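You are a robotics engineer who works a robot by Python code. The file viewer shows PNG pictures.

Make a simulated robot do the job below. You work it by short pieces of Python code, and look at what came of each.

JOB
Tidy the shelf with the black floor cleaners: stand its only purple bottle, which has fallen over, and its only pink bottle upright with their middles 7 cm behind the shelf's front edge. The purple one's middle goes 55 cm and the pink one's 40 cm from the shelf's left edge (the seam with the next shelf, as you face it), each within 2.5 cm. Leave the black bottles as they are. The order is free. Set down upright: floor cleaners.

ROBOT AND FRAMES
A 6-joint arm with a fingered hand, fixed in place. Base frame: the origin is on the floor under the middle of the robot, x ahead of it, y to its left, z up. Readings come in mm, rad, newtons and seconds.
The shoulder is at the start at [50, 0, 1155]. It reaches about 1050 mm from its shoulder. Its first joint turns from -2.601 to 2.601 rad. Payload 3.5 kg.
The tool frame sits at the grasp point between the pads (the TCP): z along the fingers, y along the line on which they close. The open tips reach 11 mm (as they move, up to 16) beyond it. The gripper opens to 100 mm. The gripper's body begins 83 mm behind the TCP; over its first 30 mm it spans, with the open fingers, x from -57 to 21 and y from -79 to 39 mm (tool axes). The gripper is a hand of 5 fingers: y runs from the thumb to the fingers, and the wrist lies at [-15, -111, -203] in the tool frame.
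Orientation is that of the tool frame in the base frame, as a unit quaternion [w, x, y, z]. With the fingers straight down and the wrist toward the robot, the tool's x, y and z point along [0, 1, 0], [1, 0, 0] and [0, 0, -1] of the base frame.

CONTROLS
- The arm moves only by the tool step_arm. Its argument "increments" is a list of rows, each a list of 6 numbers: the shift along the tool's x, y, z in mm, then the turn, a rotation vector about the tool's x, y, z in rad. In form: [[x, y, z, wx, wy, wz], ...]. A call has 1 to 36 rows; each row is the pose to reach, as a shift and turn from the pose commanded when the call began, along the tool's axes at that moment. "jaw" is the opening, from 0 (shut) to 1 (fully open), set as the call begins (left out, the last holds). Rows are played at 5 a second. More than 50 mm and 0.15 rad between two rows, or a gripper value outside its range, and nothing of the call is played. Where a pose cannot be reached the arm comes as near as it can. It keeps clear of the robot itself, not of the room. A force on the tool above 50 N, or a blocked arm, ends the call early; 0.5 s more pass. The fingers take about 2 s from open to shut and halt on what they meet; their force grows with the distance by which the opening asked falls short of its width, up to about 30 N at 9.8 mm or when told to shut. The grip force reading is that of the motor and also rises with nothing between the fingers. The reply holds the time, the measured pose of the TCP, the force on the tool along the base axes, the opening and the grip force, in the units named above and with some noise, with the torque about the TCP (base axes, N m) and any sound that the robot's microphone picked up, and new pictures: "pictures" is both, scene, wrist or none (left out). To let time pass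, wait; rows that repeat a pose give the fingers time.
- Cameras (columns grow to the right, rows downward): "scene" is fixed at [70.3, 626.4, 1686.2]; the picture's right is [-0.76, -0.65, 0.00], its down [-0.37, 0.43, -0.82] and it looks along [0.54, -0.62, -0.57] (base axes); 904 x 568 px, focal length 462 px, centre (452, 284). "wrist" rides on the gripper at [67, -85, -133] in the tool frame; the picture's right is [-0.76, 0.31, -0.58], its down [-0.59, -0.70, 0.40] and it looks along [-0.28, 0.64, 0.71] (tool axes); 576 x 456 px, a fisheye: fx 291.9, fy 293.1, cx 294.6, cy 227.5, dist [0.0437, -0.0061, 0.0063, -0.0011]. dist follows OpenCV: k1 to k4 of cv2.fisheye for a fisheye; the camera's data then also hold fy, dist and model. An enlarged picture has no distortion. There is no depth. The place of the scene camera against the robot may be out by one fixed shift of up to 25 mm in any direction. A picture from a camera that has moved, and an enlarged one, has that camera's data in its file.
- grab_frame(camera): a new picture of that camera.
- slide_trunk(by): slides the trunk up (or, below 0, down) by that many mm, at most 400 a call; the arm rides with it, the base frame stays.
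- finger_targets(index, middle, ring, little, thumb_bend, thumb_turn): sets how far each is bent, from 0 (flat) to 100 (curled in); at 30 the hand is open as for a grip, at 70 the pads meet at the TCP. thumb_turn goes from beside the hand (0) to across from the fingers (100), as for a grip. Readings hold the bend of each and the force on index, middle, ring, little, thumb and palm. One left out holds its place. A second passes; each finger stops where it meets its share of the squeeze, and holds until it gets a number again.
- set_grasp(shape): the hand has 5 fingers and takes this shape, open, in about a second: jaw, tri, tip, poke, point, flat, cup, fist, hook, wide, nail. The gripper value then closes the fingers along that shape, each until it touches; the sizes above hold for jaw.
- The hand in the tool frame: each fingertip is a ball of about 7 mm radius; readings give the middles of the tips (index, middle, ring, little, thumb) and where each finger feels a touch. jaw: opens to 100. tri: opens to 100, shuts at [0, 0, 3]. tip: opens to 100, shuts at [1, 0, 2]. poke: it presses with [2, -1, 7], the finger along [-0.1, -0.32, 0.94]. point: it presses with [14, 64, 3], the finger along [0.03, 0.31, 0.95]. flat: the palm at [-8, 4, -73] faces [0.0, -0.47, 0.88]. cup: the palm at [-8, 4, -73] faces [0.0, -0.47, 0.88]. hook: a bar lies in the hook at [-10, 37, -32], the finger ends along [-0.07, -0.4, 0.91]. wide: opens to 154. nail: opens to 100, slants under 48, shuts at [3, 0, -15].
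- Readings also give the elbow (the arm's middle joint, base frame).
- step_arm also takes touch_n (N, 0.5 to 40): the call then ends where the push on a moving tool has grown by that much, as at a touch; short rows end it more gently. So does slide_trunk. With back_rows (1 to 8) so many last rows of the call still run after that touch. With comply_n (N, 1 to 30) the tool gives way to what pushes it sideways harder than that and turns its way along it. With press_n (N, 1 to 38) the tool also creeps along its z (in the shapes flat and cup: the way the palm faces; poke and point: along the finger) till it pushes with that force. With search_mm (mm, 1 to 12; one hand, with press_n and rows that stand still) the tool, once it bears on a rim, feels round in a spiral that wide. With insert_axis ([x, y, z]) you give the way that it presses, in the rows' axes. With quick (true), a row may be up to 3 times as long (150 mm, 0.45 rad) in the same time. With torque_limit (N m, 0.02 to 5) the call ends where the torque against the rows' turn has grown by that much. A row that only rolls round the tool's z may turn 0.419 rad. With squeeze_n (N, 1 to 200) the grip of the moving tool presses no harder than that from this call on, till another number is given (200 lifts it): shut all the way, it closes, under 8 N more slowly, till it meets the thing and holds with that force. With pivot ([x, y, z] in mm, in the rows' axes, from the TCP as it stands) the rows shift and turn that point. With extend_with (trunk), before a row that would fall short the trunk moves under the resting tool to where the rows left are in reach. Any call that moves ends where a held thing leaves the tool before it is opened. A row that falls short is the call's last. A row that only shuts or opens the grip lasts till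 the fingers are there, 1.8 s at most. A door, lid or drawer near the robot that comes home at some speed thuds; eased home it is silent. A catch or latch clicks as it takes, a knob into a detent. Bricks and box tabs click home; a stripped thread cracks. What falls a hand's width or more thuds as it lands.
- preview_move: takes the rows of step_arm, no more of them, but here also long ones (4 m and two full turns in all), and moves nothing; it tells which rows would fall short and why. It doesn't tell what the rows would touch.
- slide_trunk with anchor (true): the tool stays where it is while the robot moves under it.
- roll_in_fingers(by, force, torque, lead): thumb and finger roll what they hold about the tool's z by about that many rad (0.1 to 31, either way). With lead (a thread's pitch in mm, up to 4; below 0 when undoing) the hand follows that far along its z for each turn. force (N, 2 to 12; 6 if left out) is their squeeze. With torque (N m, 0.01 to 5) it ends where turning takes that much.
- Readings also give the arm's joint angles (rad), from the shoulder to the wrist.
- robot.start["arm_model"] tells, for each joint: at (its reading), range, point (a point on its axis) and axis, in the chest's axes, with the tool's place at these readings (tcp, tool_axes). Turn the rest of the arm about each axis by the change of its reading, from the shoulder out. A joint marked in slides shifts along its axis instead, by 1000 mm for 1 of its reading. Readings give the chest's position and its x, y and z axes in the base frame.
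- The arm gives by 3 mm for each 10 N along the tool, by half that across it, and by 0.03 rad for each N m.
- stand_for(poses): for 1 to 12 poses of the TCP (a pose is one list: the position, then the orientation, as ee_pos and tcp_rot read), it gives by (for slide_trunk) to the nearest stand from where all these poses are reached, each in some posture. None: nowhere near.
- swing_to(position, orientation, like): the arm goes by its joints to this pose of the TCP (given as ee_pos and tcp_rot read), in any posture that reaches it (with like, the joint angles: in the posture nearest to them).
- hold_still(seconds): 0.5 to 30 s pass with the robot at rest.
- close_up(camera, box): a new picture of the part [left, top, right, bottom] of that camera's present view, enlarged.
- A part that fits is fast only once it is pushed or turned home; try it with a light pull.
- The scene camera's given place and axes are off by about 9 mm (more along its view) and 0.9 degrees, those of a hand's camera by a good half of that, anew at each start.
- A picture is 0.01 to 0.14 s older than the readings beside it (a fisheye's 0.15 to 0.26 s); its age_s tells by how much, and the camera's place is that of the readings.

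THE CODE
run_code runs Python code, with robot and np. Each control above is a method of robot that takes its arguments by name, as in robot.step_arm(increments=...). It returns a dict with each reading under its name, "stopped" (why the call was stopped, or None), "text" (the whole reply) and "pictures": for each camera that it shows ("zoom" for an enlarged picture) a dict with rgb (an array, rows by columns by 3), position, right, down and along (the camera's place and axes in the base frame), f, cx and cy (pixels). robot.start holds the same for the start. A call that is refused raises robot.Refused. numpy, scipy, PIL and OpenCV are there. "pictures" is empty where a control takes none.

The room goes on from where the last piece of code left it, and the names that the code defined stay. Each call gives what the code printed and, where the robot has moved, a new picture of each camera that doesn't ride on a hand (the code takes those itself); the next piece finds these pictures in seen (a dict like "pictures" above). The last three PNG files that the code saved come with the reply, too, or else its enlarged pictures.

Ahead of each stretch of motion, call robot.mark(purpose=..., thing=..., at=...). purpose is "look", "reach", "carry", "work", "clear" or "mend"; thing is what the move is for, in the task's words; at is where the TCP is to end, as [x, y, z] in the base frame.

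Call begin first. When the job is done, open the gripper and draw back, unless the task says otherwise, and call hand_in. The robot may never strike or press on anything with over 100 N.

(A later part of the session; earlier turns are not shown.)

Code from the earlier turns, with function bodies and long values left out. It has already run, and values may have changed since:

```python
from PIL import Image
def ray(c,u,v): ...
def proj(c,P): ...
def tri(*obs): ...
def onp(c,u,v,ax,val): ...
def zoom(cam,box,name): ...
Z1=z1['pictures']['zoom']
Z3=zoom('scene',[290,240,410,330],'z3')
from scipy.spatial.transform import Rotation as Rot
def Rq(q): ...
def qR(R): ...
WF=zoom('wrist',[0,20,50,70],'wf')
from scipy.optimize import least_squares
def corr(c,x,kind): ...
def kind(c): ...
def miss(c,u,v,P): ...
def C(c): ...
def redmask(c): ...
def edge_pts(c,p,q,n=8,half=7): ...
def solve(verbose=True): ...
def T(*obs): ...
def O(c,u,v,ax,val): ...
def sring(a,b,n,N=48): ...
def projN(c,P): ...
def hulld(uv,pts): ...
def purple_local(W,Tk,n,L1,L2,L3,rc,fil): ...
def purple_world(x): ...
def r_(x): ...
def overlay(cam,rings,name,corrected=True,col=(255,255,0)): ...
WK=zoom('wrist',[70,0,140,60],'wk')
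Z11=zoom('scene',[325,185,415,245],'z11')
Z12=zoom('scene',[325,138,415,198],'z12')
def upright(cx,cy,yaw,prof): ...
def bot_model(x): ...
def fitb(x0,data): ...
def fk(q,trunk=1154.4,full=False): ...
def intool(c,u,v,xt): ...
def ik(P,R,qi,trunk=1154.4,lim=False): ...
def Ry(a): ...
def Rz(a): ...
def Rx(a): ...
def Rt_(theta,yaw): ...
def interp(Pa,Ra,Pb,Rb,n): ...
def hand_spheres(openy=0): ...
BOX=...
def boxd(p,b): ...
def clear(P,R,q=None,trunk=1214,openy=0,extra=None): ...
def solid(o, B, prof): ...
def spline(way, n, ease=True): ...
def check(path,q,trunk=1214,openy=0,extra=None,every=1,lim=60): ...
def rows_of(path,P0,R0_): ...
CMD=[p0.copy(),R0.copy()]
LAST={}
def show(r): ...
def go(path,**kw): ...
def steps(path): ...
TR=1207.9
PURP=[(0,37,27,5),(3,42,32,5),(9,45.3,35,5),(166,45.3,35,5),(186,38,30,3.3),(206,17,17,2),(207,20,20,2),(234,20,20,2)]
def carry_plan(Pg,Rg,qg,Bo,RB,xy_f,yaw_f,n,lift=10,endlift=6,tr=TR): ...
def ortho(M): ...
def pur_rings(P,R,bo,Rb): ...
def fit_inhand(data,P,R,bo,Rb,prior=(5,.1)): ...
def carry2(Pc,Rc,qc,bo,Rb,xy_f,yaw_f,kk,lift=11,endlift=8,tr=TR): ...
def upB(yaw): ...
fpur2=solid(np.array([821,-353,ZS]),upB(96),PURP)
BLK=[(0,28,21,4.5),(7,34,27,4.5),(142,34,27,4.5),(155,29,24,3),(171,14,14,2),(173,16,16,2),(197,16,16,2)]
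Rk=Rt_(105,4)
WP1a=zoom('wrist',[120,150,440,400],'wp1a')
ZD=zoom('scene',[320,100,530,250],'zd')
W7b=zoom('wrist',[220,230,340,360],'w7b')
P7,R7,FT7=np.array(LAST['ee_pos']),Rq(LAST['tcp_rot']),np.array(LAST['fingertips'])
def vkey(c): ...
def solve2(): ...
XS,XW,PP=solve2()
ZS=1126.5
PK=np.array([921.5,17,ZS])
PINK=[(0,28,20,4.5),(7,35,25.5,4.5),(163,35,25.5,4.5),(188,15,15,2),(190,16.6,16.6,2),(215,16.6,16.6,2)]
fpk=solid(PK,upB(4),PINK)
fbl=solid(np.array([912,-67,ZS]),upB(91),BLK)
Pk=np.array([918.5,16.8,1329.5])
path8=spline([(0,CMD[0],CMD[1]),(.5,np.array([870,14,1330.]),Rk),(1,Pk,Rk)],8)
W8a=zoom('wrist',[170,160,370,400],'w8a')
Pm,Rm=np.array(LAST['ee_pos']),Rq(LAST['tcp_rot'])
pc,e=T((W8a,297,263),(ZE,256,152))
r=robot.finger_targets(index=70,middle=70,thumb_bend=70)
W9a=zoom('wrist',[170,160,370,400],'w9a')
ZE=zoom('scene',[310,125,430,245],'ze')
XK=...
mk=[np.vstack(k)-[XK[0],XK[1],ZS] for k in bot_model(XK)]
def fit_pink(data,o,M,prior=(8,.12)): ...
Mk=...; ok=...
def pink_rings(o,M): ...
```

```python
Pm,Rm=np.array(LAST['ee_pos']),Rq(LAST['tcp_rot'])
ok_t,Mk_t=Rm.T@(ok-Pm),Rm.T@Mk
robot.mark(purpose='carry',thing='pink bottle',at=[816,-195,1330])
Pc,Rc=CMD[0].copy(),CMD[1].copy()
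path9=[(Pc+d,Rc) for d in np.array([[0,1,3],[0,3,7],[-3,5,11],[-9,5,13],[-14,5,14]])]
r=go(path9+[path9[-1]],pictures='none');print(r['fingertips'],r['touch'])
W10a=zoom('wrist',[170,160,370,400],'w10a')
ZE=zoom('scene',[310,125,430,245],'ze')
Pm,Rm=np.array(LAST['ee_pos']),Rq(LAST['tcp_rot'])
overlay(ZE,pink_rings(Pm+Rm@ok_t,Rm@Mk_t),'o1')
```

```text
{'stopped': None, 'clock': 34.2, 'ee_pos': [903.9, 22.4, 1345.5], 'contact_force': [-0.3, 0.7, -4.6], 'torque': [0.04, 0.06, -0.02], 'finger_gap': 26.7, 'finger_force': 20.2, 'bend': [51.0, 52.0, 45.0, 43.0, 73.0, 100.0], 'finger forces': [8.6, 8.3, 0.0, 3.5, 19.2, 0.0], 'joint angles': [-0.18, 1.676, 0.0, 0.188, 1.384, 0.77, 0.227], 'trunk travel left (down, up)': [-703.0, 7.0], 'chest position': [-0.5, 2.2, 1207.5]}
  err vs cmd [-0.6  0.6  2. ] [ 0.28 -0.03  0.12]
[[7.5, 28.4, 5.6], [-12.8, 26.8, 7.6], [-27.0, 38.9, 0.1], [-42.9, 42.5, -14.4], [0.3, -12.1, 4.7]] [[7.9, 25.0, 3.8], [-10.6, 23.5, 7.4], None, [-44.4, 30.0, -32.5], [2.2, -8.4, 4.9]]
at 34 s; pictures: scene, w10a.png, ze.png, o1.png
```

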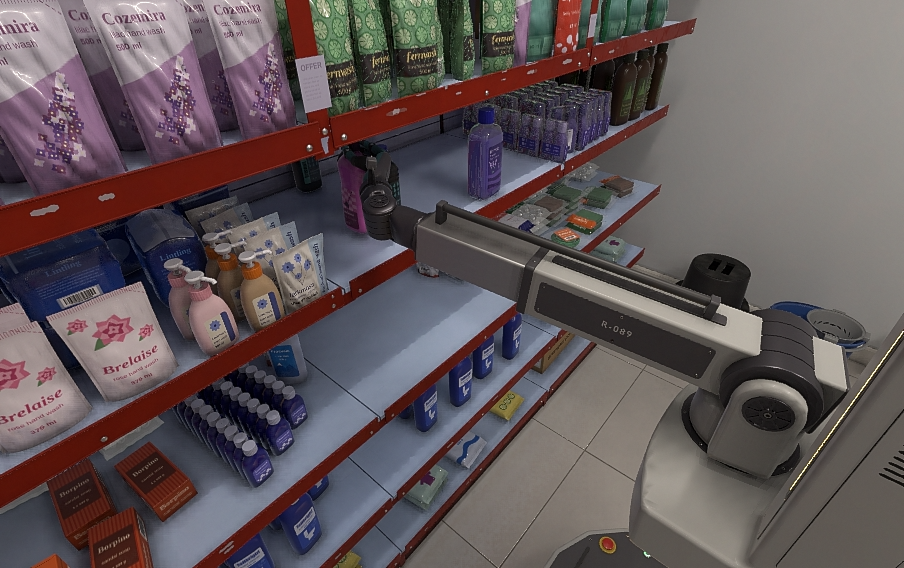

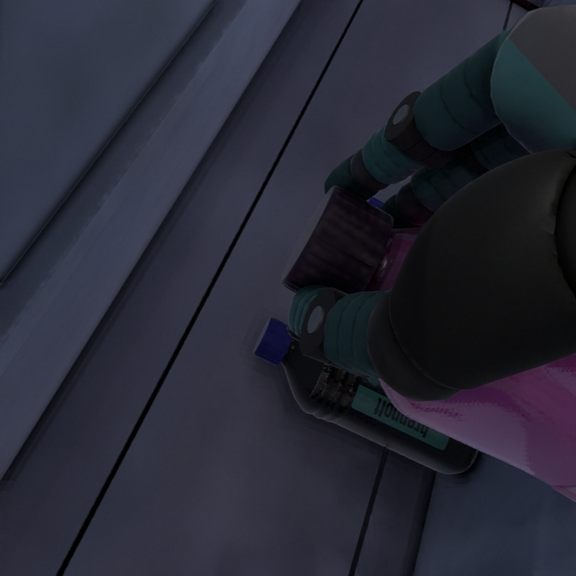

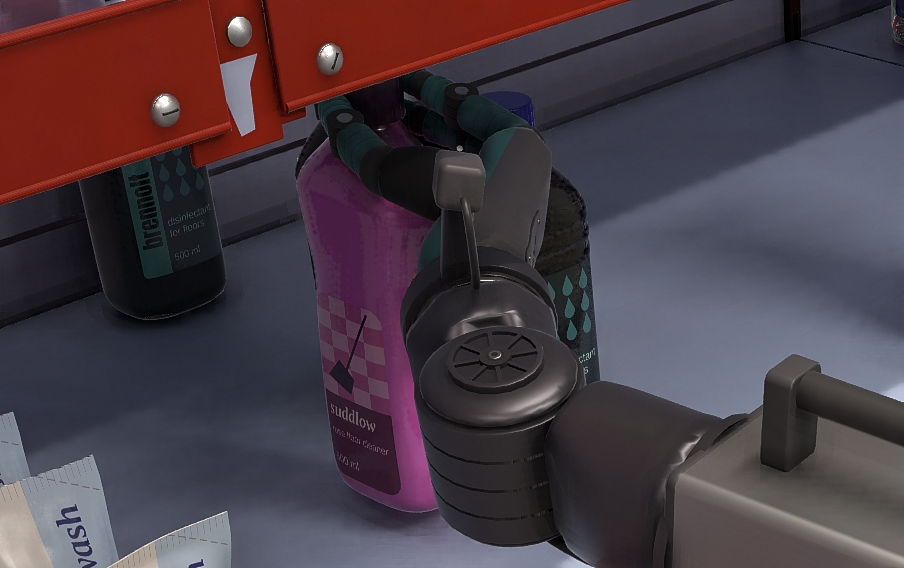

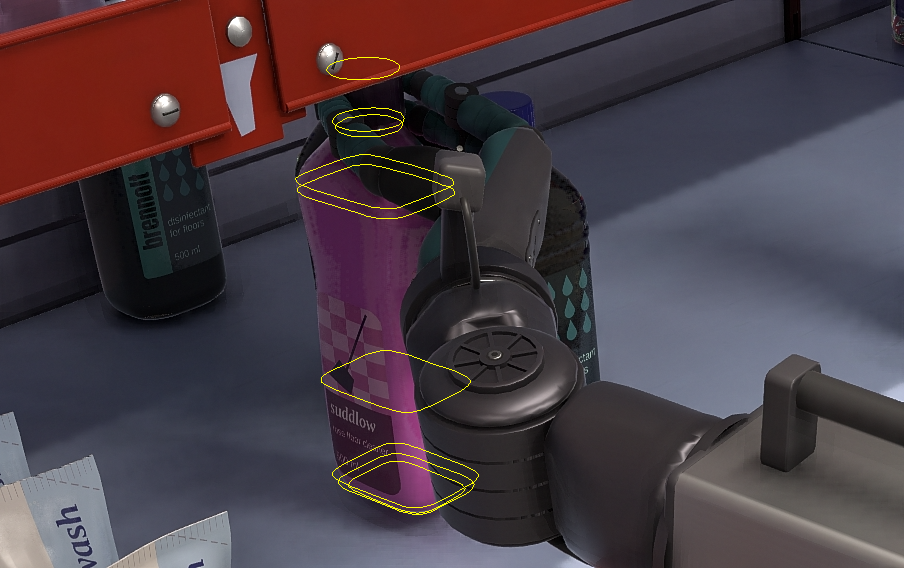

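```python
Pc,Rc=CMD[0].copy(),CMD[1].copy()
Mc=Rc@Mk_t;axc=Mc[:,2];rv=np.cross(axc,[0,0,1]);Rf=Rot.from_rotvec(rv).as_matrix()@Rc
TGT_PK=np.array([823.,-204.])
Pf=np.r_[TGT_PK,ZS+9]-Rf@ok_t
print(Pf)
path10=spline([(0,Pc,Rc),(.27,np.array([836,20,Pc[2]]),Rc),(.42,np.array([816,-12,Pc[2]]),Rf),(.8,np.array([814,-150,Pc[2]]),Rf),(1,Pf,Rf)],18)
print(steps(path10))
allp=np.vstack(mk)[::3]
for P,R in path10:
    pts=allp@(R@Mk_t).T+P+R@ok_t
    print(P.round(0),'black',round(min(fbl(p) for p in pts)),'lip',round(min(boxd(p,BOX['lip']) for p in pts)),'purple',round(min(fpur2(p) for p in pts[::4])),{k:v for k,v in clear(P,R,None,TR,-15,{'black':fbl,'purple':fpur2}).items() if v[0]<30})
pv=robot.preview_move(increments=rows_of(path10,*CMD))['text'];print(pv)
```

```text
[ 814.81461284 -194.28264298 1340.66371688]
(np.float64(29.620921626871493), 0.01817939406294495)
[ 896.   22. 1344.] black 23 lip 121 purple 302 {'upper': (22, 'cam'), 'black': (20, 'finger')}
[ 885.   22. 1344.] black 23 lip 110 purple 300 {'upper': (22, 'cam'), 'black': (24, 'finger')}
[ 872.   22. 1344.] black 25 lip 97 purple 297 {'upper': (23, 'cam')}
[ 859.   21. 1344.] black 26 lip 84 purple 295 {'upper': (28, 'cam')}
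[ 845.   21. 1344.] black 29 lip 70 purple 293 {}
[ 833.   19. 1344.] black 33 lip 58 purple 291 {}
[ 822.    6. 1344.] black 30 lip 44 purple 277 {}
[ 816.  -14. 1344.] black 28 lip 37 purple 257 {}
[ 815.  -37. 1344.] black 27 lip 36 purple 234 {}
[ 815.  -66. 1344.] black 28 lip 35 purple 205 {}
[ 814.  -95. 1344.] black 32 lip 35 purple 176 {}
[ 814. -122. 1344.] black 39 lip 35 purple 149 {}
[ 814. -144. 1344.] black 51 lip 35 purple 127 {}
[ 814. -160. 1343.] black 62 lip 35 purple 111 {}
[ 814. -173. 1343.] black 72 lip 35 purple 98 {}
[ 814. -183. 1342.] black 80 lip 35 purple 88 {}
[ 815. -190. 1341.] black 86 lip 35 purple 81 {}
[ 815. -194. 1341.] black 90 lip 35 purple 77 {}
every row is in reach
fingertips at the last pose, as now bent (base frame): [[820.0, -222.0, 1349.0], [828.0, -220.0, 1330.0], [824.0, -233.0, 1315.0], [814.0, -237.0, 1296.0], [819.0, -181.0, 1343.0]]
at 34 s; pictures: scene
```

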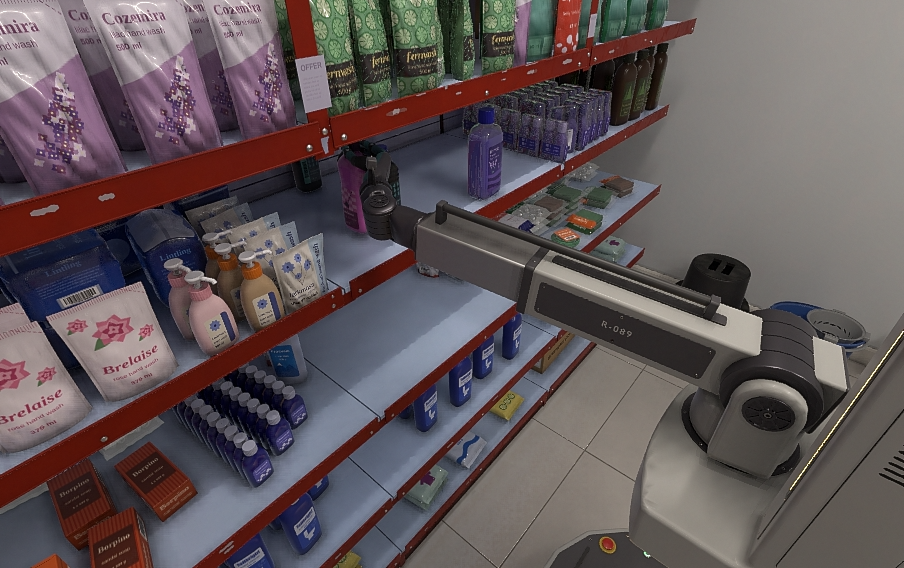

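```python
r=go(path10+[path10[-1]],pictures='none');print(r['fingertips'],r['touch'])
W11a=zoom('wrist',[170,160,370,400],'w11a')
ZF=zoom('scene',[380,115,500,230],'zf')
Pm,Rm=np.array(LAST['ee_pos']),Rq(LAST['tcp_rot'])
overlay(ZF,pink_rings(Pm+Rm@ok_t,Rm@Mk_t),'o1')
```

```text
{'stopped': None, 'clock': 38.5, 'ee_pos': [814.1, -194.0, 1340.8], 'contact_force': [0.5, 0.2, -6.0], 'torque': [0.05, 0.01, 0.02], 'finger_gap': 26.9, 'finger_force': 19.8, 'bend': [50.0, 52.0, 45.0, 43.0, 73.0, 100.0], 'finger forces': [8.9, 9.1, 0.1, 3.2, 19.0, 0.0], 'joint angles': [0.173, 1.689, 0.0, 0.096, 1.34, 0.415, 0.295], 'trunk travel left (down, up)': [-703.0, 7.0], 'chest position': [0.2, 0.5, 1206.1]}
  err vs cmd [-0.7  0.3  0.1] [ 0.34 -0.03  0.2 ]
[[7.5, 28.4, 5.6], [-13.4, 27.1, 9.0], [-27.0, 38.9, 0.1], [-42.9, 42.5, -14.4], [0.1, -12.4, 4.7]] [[8.1, 25.2, 5.8], [-10.6, 23.3, 7.3], None, [-44.8, 29.2, -33.2], [0.7, -7.8, 5.2]]
at 39 s; pictures: scene, w11a.png, zf.png, o1.png
```

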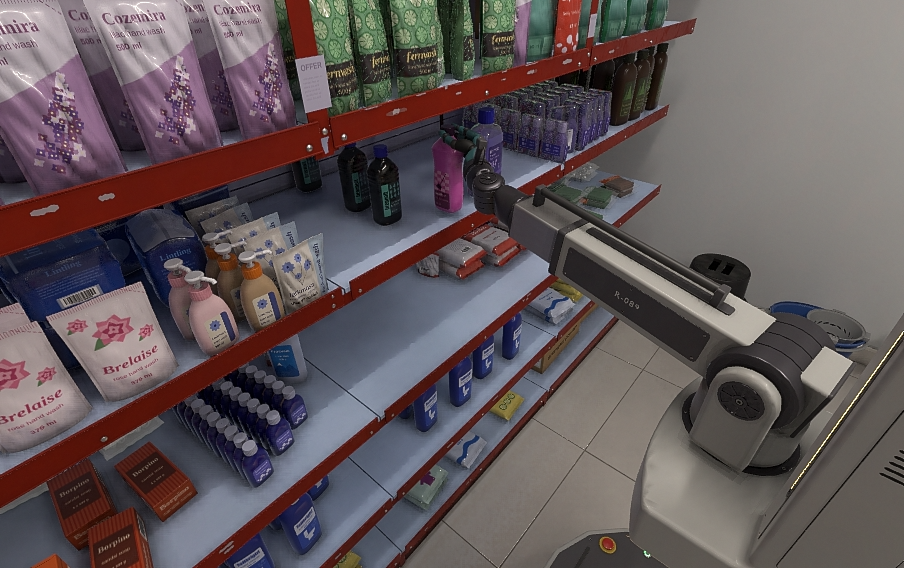

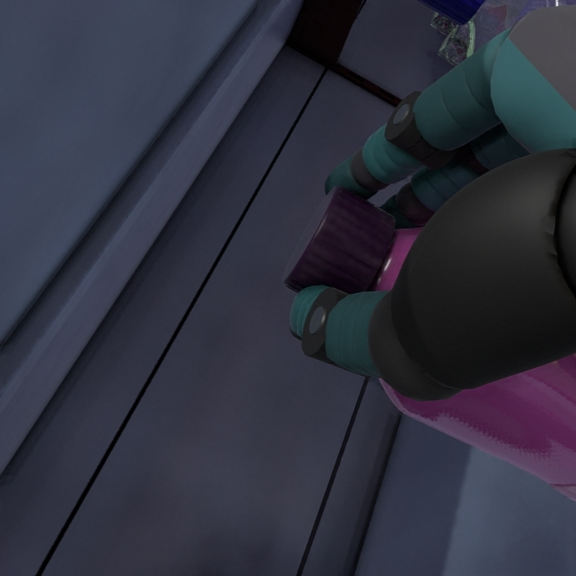

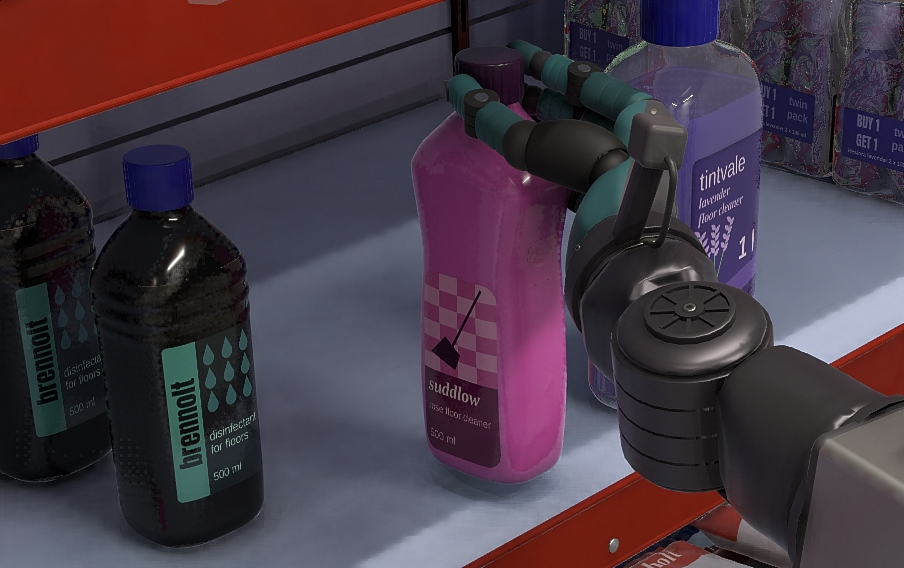

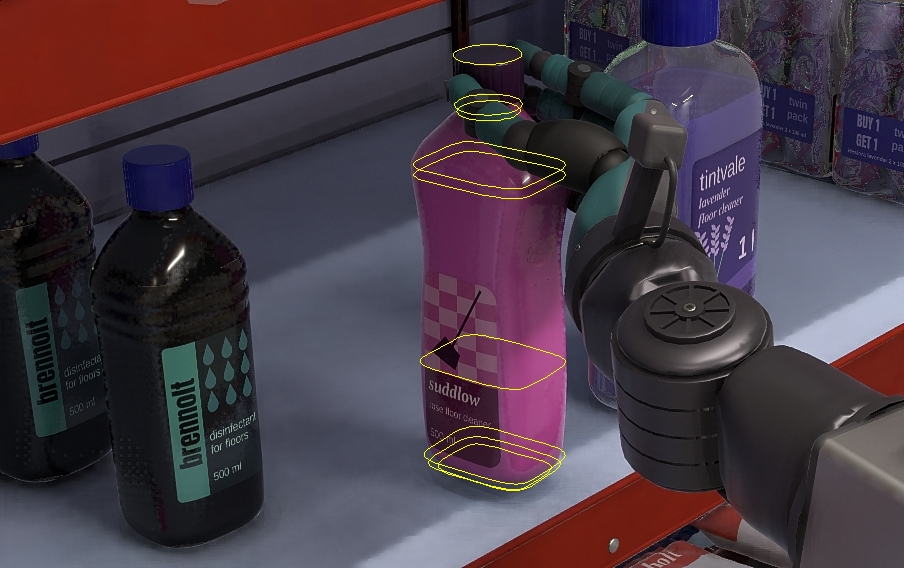

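```python
Pc,Rc=CMD[0].copy(),CMD[1].copy()
path11=[(Pc+[0,0,-d],Rc) for d in (3,6,8,9.5,11,12.5,14,15.5,17)]
r=go(path11,touch_n=4,pictures='none')
ZF=zoom('scene',[380,115,500,230],'zf')
```

```text
clock: 40.5
ee_pos: [815.6, -194.4, 1330.7]
tcp_rot: [-0.022, 0.616, 0.029, 0.787]
contact_force: [-0.1, 0.1, -3.7]
torque: [0.01, 0.0, -0.01]
finger_gap: 26.9
finger_force: 20.3
shape: fingers
bend: [50.0, 52.0, 45.0, 43.0, 73.0, 100.0]
finger forces: [8.8, 9.2, 0.0, 3.0, 18.9, 0.0]
fingertips: [[8.0, 29.2, 4.8], [-12.1, 26.5, 9.0], [-27.0, 38.9, 0.1], [-42.9, 42.5, -14.4], [0.1, -12.4, 4.7]]
touch: [[8.1, 24.5, 4.9], [-10.4, 23.0, 7.9], -, [-45.3, 29.2, -34.8], [0.4, -7.0, 5.2]]
joint angles: [0.173, 1.672, 0.0, 0.096, 1.297, 0.421, 0.342]
elbow: [516.1, -79.8, 1257.9]
joints allow a turn about the tool's z of: [0.698, -4.887]
trunk travel left (down, up): [-703.0, 7.0]
chest position: [-0.0, 0.6, 1206.1]
chest axes: [[1.0, 0.0, 0.0003], [0.0, 1.0, -0.0003], [-0.0003, 0.0003, 1.0]]
stopped in row 7: the force on the tool changed by as much as was asked; the commanded pose now lies on the row's line, as far along as the tool got
{'stopped': "stopped in row 7: the force on the tool changed by as much as was asked; the commanded pose now lies on the row's line, as far along as the tool got", 'clock': 40.5, 'ee_pos': [815.6, -194.4, 1330.7], 'contact_force': [-0.1, 0.1, -3.7], 'torque': [0.01, 0.0, -0.01], 'finger_gap': 26.9, 'finger_force': 20.3, 'bend': [50.0, 52.0, 45.0, 43.0, 73.0, 100.0], 'finger forces': [8.8, 9.2, 0.0, 3.0, 18.9, 0.0], 'joint angles': [0.173, 1.672, 0.0, 0.096, 1.297, 0.421, 0.342], 'trunk travel left (down, up)': [-703.0, 7.0], 'chest position': [-0.0, 0.6, 1206.1]}
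  err vs cmd [0. 0. 0.] [0. 0. 0.]
at 40 s; pictures: scene, zf.png
```

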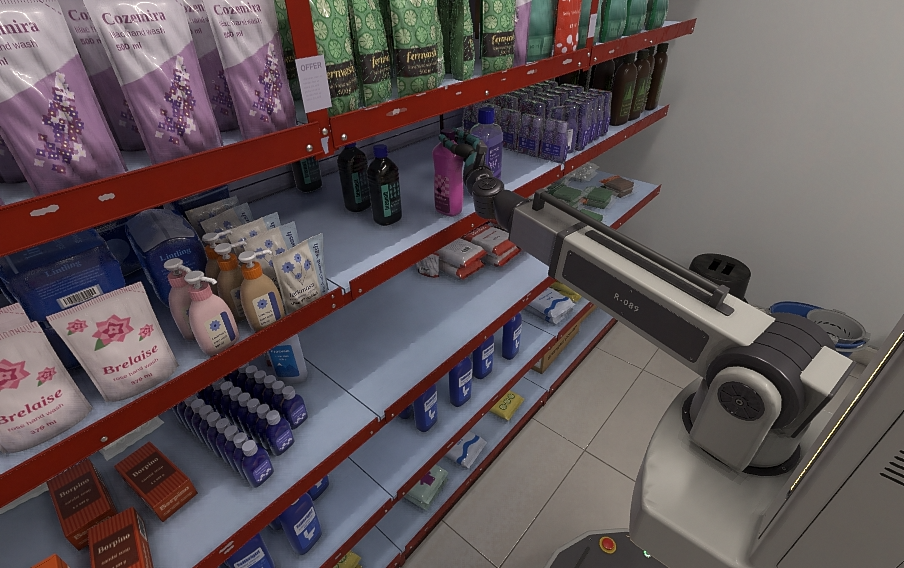

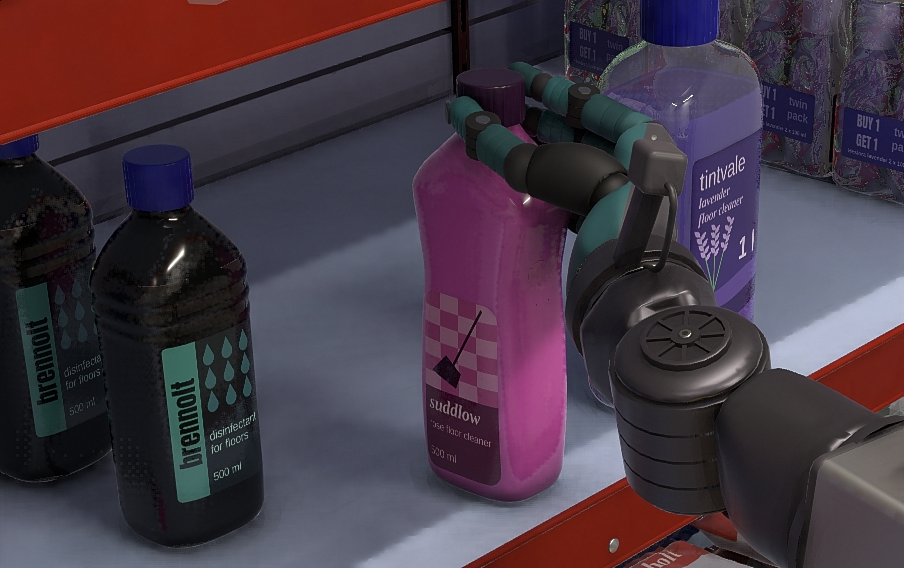

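```python
Pc,Rc=CMD[0].copy(),CMD[1].copy()
Pe=np.array([660,-225,1310.]);Re=Rt_(80,-18)
path12=spline([(0,Pc,Rc),(.45,Pc+[-68,-5,0],Rc),(1,Pe,Re)],11)
fpk2=solid(np.array([823,-204,ZS]),upB(0),PINK)
q=check(path12,np.array(LAST['joint angles']),1206.1,openy=-3,extra={'pink':fpk2,'purple':fpur2},lim=45)
pv=robot.preview_move(increments=rows_of(path12,*CMD))['text'];print(pv,steps(path12))
assert pv.startswith('every row') and steps(path12)[1]<.15
robot.mark(purpose='clear',thing='pink bottle',at=Pe.tolist())
r=robot.finger_targets(index=30,middle=30,ring=30,little=30,thumb_bend=30);show(r);print(r['fingertips'])
assert max(r['finger forces'])<.6 and r['fingertips'][4][1]<-35
r=go(path12+[path12[-1]],jaw=0.67,pictures='none')
W12=robot.grab_frame(camera='wrist')['pictures']['wrist'];Image.fromarray(W12['rgb']).save('w12.png')
ZG=zoom('scene',[400,95,530,225],'zg')
ZH=zoom('scene',[280,110,440,260],'zh')
```

```text
0 [ 809. -194. 1331.] [0.174 1.675 0.09  1.301 0.42  0.338] {'pink': (7, 'finger')}
1 [ 798. -195. 1331.] [0.178 1.677 0.079 1.303 0.415 0.336] {'pink': (12, 'finger')}
2 [ 784. -196. 1331.] [0.184 1.679 0.066 1.306 0.409 0.334] {'pink': (18, 'finger')}
3 [ 767. -197. 1331.] [0.193 1.682 0.05  1.309 0.4   0.331] {'pink': (26, 'finger')}
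4 [ 749. -199. 1331.] [0.203 1.686 0.033 1.313 0.389 0.329] {'pink': (38, 'finger')}
5 [ 730. -202. 1330.] [0.208 1.698 0.015 1.4   0.397 0.231] {}
6 [ 712. -207. 1326.] [ 0.197  1.725  0.     1.606  0.462 -0.009] {}
7 [ 695. -212. 1322.] [ 0.177  1.761 -0.009  1.786  0.582 -0.239] {}
8 [ 680. -217. 1317.] [ 0.154  1.795 -0.012  1.892  0.723 -0.401] {}
9 [ 668. -222. 1313.] [ 0.135  1.821 -0.01   1.943  0.846 -0.502] {}
10 [ 660. -225. 1310.] [ 0.124  1.837 -0.008  1.964  0.928 -0.557] {}
would fall short: row 7, 8, 9, 10, 11 (row 7: joint 3 at its end (1 is at the shoulder); short by 6.0 mm and 0.017 rad; the last pose is in reach with the trunk moved by -50.0 mm; with extend_with the robot looks for a place from which the rows are in reach)
fingertips at the last pose, as now bent (base frame): [[656.0, -254.0, 1317.0], [657.0, -252.0, 1296.0], [643.0, -260.0, 1283.0], [625.0, -257.0, 1270.0], [668.0, -214.0, 1309.0]] (np.float64(19.309643773881994), 0.13188059690560536)
Traceback (most recent call last):
  File "code45", line 8, in <module>
    assert pv.startswith('every row') and steps(path12)[1]<.15
           ^^^^^^^^^^^^^^^^^^^^^^^^^^^^^^^^^^^^^^^^^^^^^^^^^^^
AssertionError
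at 40 s; pictures: scene
```

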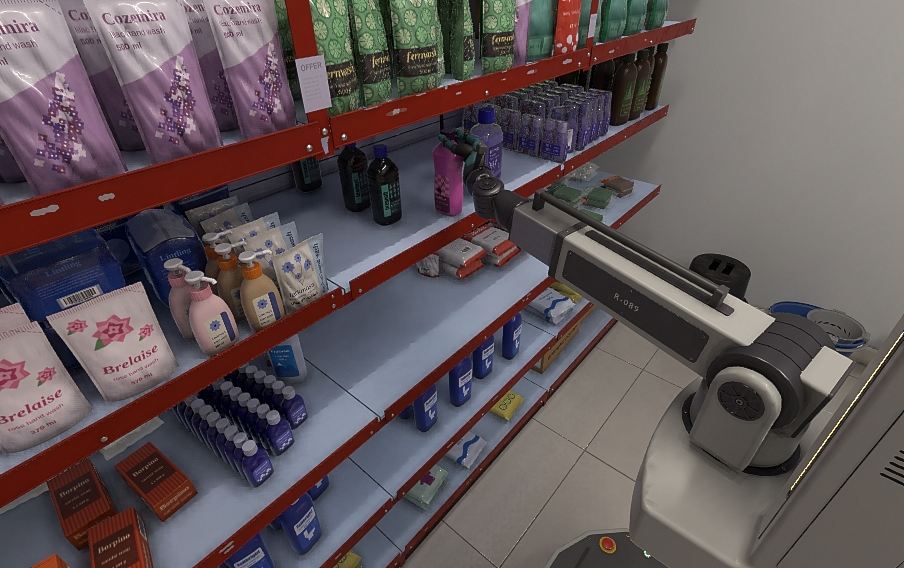

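```python
Pe=np.array([670,-235,1322.]);Re=Rt_(76,-28)
path12=spline([(0,Pc,Rc),(.36,Pc+[-58,-4,0],Rc),(1,Pe,Re)],14)
q=check(path12,np.array(LAST['joint angles']),1206.1,openy=0,extra={'pink':fpk2,'purple':fpur2},lim=70,every=2)
pv=robot.preview_move(increments=rows_of(path12,*CMD))['text'];print(pv,steps(path12))
assert pv.startswith('every row') and steps(path12)[1]<.15
robot.mark(purpose='clear',thing='pink bottle',at=Pe.tolist())
r=robot.finger_targets(index=30,middle=30,ring=30,little=30,thumb_bend=30);show(r);print(r['fingertips'])
assert max(r['finger forces'])<.6 and r['fingertips'][4][1]<-35
r=go(path12+[path12[-1]],pictures='none')
W12=robot.grab_frame(camera='wrist')['pictures']['wrist'];Image.fromarray(W12['rgb']).save('w12.png')
ZG=zoom('scene',[400,95,530,225],'zg')
ZH=zoom('scene',[280,110,440,260],'zh')
```

```text
0 [ 810. -194. 1331.] [0.173 1.674 0.091 1.301 0.42  0.338] {'upper': (69, 'cam'), 'pink': (7, 'finger'), 'purple': (50, 'finger')}
2 [ 790. -195. 1331.] [0.181 1.678 0.072 1.305 0.412 0.335] {'upper': (69, 'finger'), 'pink': (17, 'finger'), 'purple': (52, 'finger')}
4 [ 764. -198. 1331.] [0.194 1.683 0.047 1.31  0.398 0.331] {'upper': (69, 'finger'), 'pink': (30, 'finger'), 'purple': (55, 'finger')}
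6 [ 737. -202. 1330.] [0.199 1.701 0.022 1.43  0.417 0.198] {'pink': (52, 'finger'), 'purple': (65, 'finger')}
8 [ 711. -211. 1328.] [ 0.168  1.754  0.007  1.729  0.585 -0.161] {}
10 [ 689. -223. 1325.] [ 0.123  1.816  0.013  1.884  0.857 -0.409] {}
12 [ 674. -232. 1323.] [ 0.092  1.855  0.032  1.926  1.089 -0.536] {}
13 [ 670. -235. 1322.] [ 0.085  1.864  0.039  1.931  1.159 -0.569] {}
every row is in reach
fingertips at the last pose, as now bent (base frame): [[662.0, -263.0, 1328.0], [662.0, -261.0, 1308.0], [645.0, -265.0, 1296.0], [627.0, -259.0, 1284.0], [679.0, -226.0, 1320.0]] (np.float64(14.119219574695617), 0.12281632765058725)
{'stopped': None, 'clock': 42.2, 'ee_pos': [815.7, -194.2, 1330.3], 'contact_force': [-0.8, -0.4, -1.3], 'torque': [-0.01, 0.03, 0.0], 'finger_gap': 98.1, 'finger_force': 0.1, 'bend': [30.0, 30.0, 30.0, 30.0, 28.0, 100.0], 'finger forces': [0.0, 0.1, 0.0, 0.0, 0.0, 0.0], 'joint angles': [0.173, 1.67, 0.0, 0.096, 1.292, 0.421, 0.347], 'trunk travel left (down, up)': [-703.0, 7.0], 'chest position': [0.6, 0.2, 1207.7]}
  err vs cmd [ 0.1  0.2 -0.4] [0. 0. 0.]
[[7.6, 54.8, -0.1], [-10.8, 56.8, 4.2], [-27.5, 57.0, 0.9], [-43.5, 54.8, -20.8], [-11.5, -56.0, 2.2]]
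{'stopped': None, 'clock': 45.4, 'ee_pos': [670.4, -233.1, 1322.9], 'contact_force': [0.5, 0.0, 0.9], 'torque': [0.01, 0.0, -0.01], 'finger_gap': 98.4, 'finger_force': 0.1, 'bend': [30.0, 30.0, 30.0, 30.0, 28.0, 100.0], 'finger forces': [0.1, 0.1, 0.0, 0.1, 0.0, 0.1], 'joint angles': [0.084, 1.862, 0.0, 0.038, 1.936, 1.161, -0.572], 'trunk travel left (down, up)': [-703.0, 7.0], 'chest position': [0.4, 0.3, 1207.7]}
  err vs cmd [0.4 1.9 0.9] [0.29 0.32 0.11]
at 45 s; pictures: scene, w12.png, zg.png, zh.png
```

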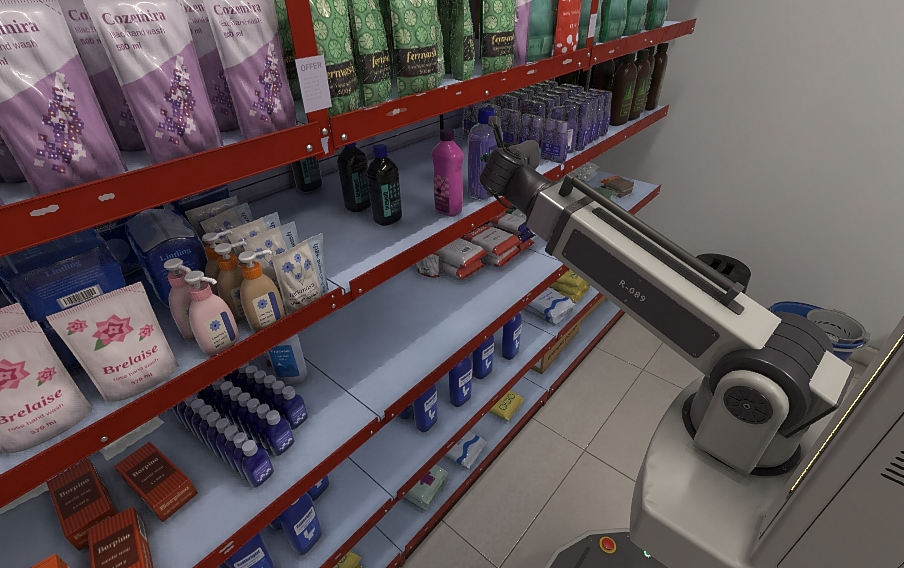

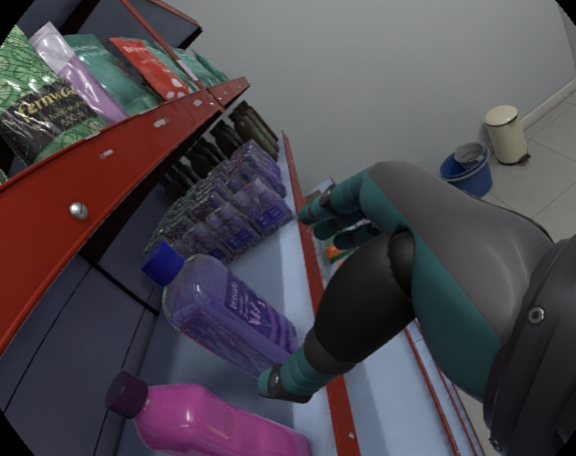

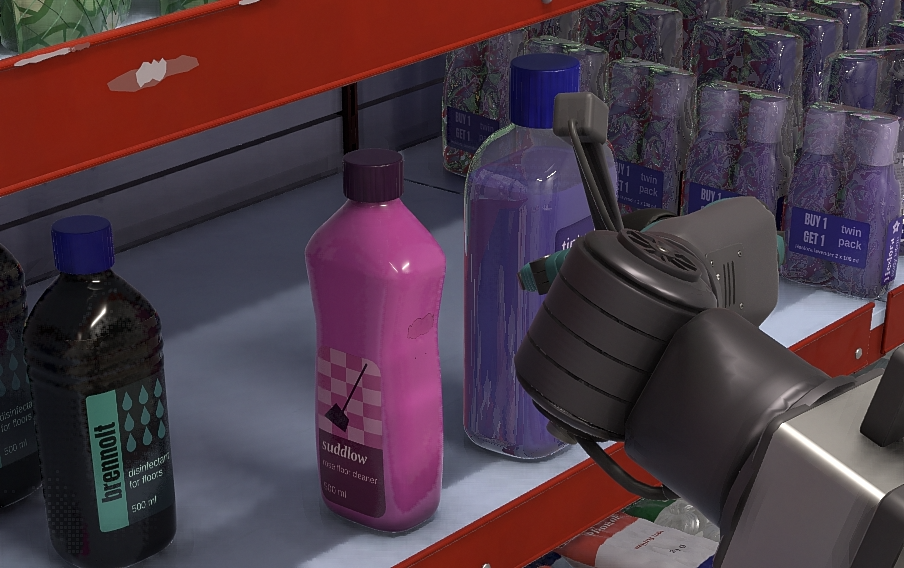

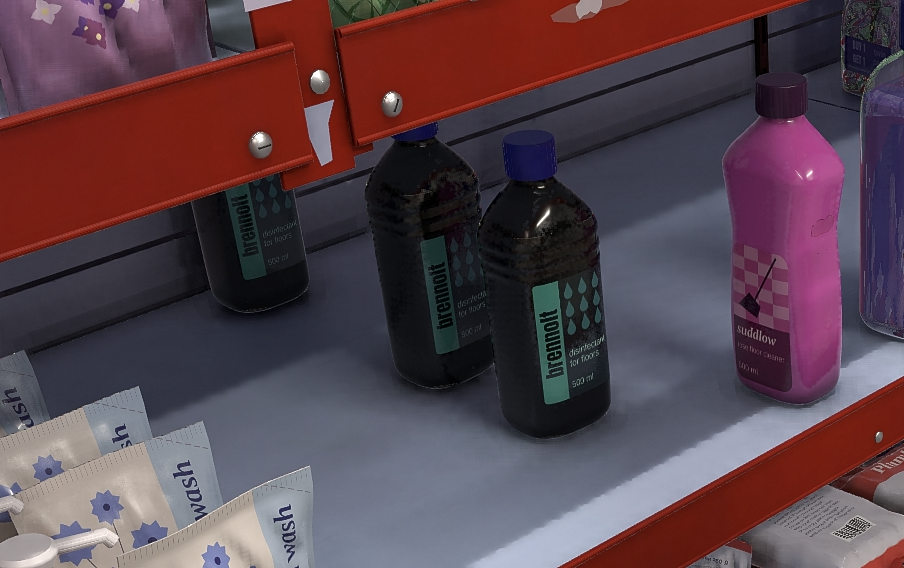

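```python
seam=np.mean([O(Z3,420,308,2,ZS)[1],O(Z3,312,247,2,ZS)[1],O(WF,30,302,2,ZS)[1],O(WF,420,353,2,ZS)[1]]);edge=O(Z3,420,308,2,ZS)[0]
print('seam',seam,'board edge',edge,'strip front',PP['B'][0])
for nm,o in (('purple',[(ZG,545,63),(W12,151,258)]),('pink',[(ZG,373,158),(W12,115,390)])):
    P,e=T(*o);print(nm,P,e,'from seam',round(seam-P[1],1),'behind edge',round(P[0]-edge,1),round(P[0]-PP['B'][0],1))
print('black front bottle, mean pixel change',np.abs(ZH['rgb'][140:430,520:612].astype(int)-Z1['rgb'][140:430,520:612]).mean())
```

```text
seam 195.70000000000002 board edge 756.6 strip front 750.6736288724478
purple [ 835.7 -371.4 1353.4] [1.8, 1.8] from seam 567.1 behind edge 79.1 85.0
pink [ 822.  -202.5 1340.5] [0.6, 0.6] from seam 398.2 behind edge 65.4 71.3
black front bottle, mean pixel change 7.471414292853574
at 45 s; pictures: none, as the robot has not moved
```

```python
print('ray angle',np.degrees(np.arccos(ray(C(ZG),545,63)[1]@ray(C(W12),151,258)[1])))
print('cap at its known height: now',O(ZG,545,63,2,1360.4),'earlier',O(ZD,683,35,2,1360.4),'wrist now',O(W12,151,258,2,1360.4))
M=Rz(96);rings=[np.c_[sring(a,b_,n),np.full(48,h)]@M.T+[820.6,-353.3,ZS] for h,a,b_,n in PURP]
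W12a=zoom('wrist',[120,220,330,400],'w12a')
overlay(ZG,rings,'o1');overlay(W12a,rings,'o2');overlay(WP1a,rings,'o3')
```

```text
ray angle 5.094562235501377
cap at its known height: now [ 821.3 -354.4 1360.4] earlier [ 822.8 -355.3 1360.4] wrist now [ 808.3 -337.7 1360.4]
at 45 s; pictures: o1.png, o2.png, o3.png
```

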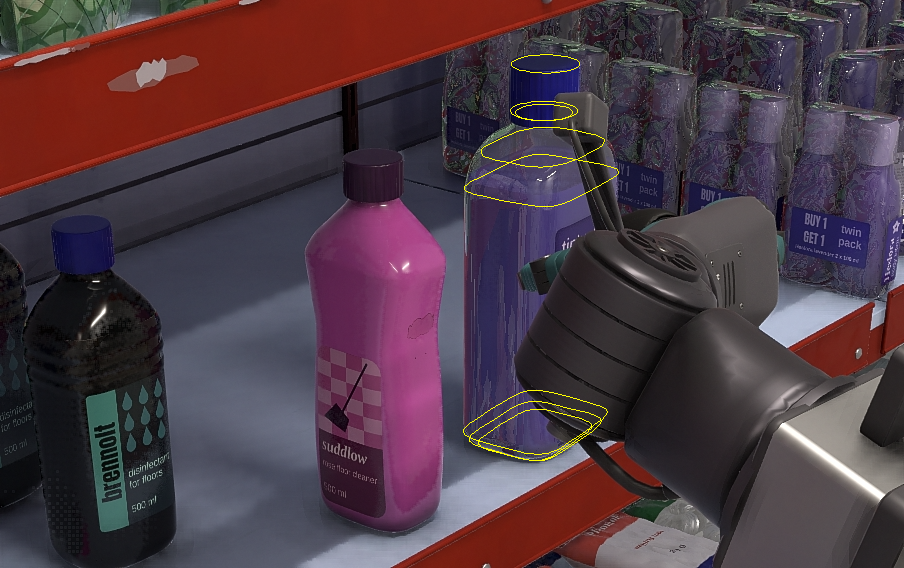

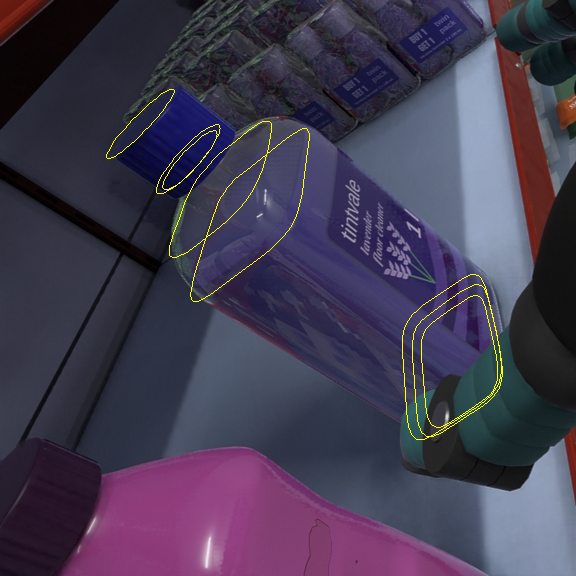

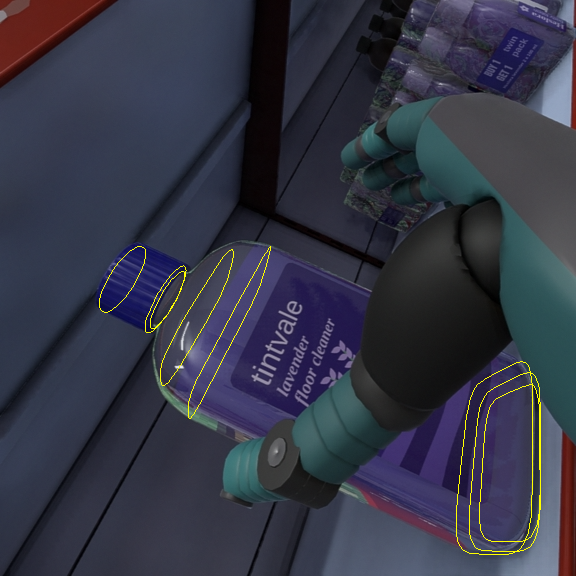

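Request:
hand_in()

```text
Handed in.
```

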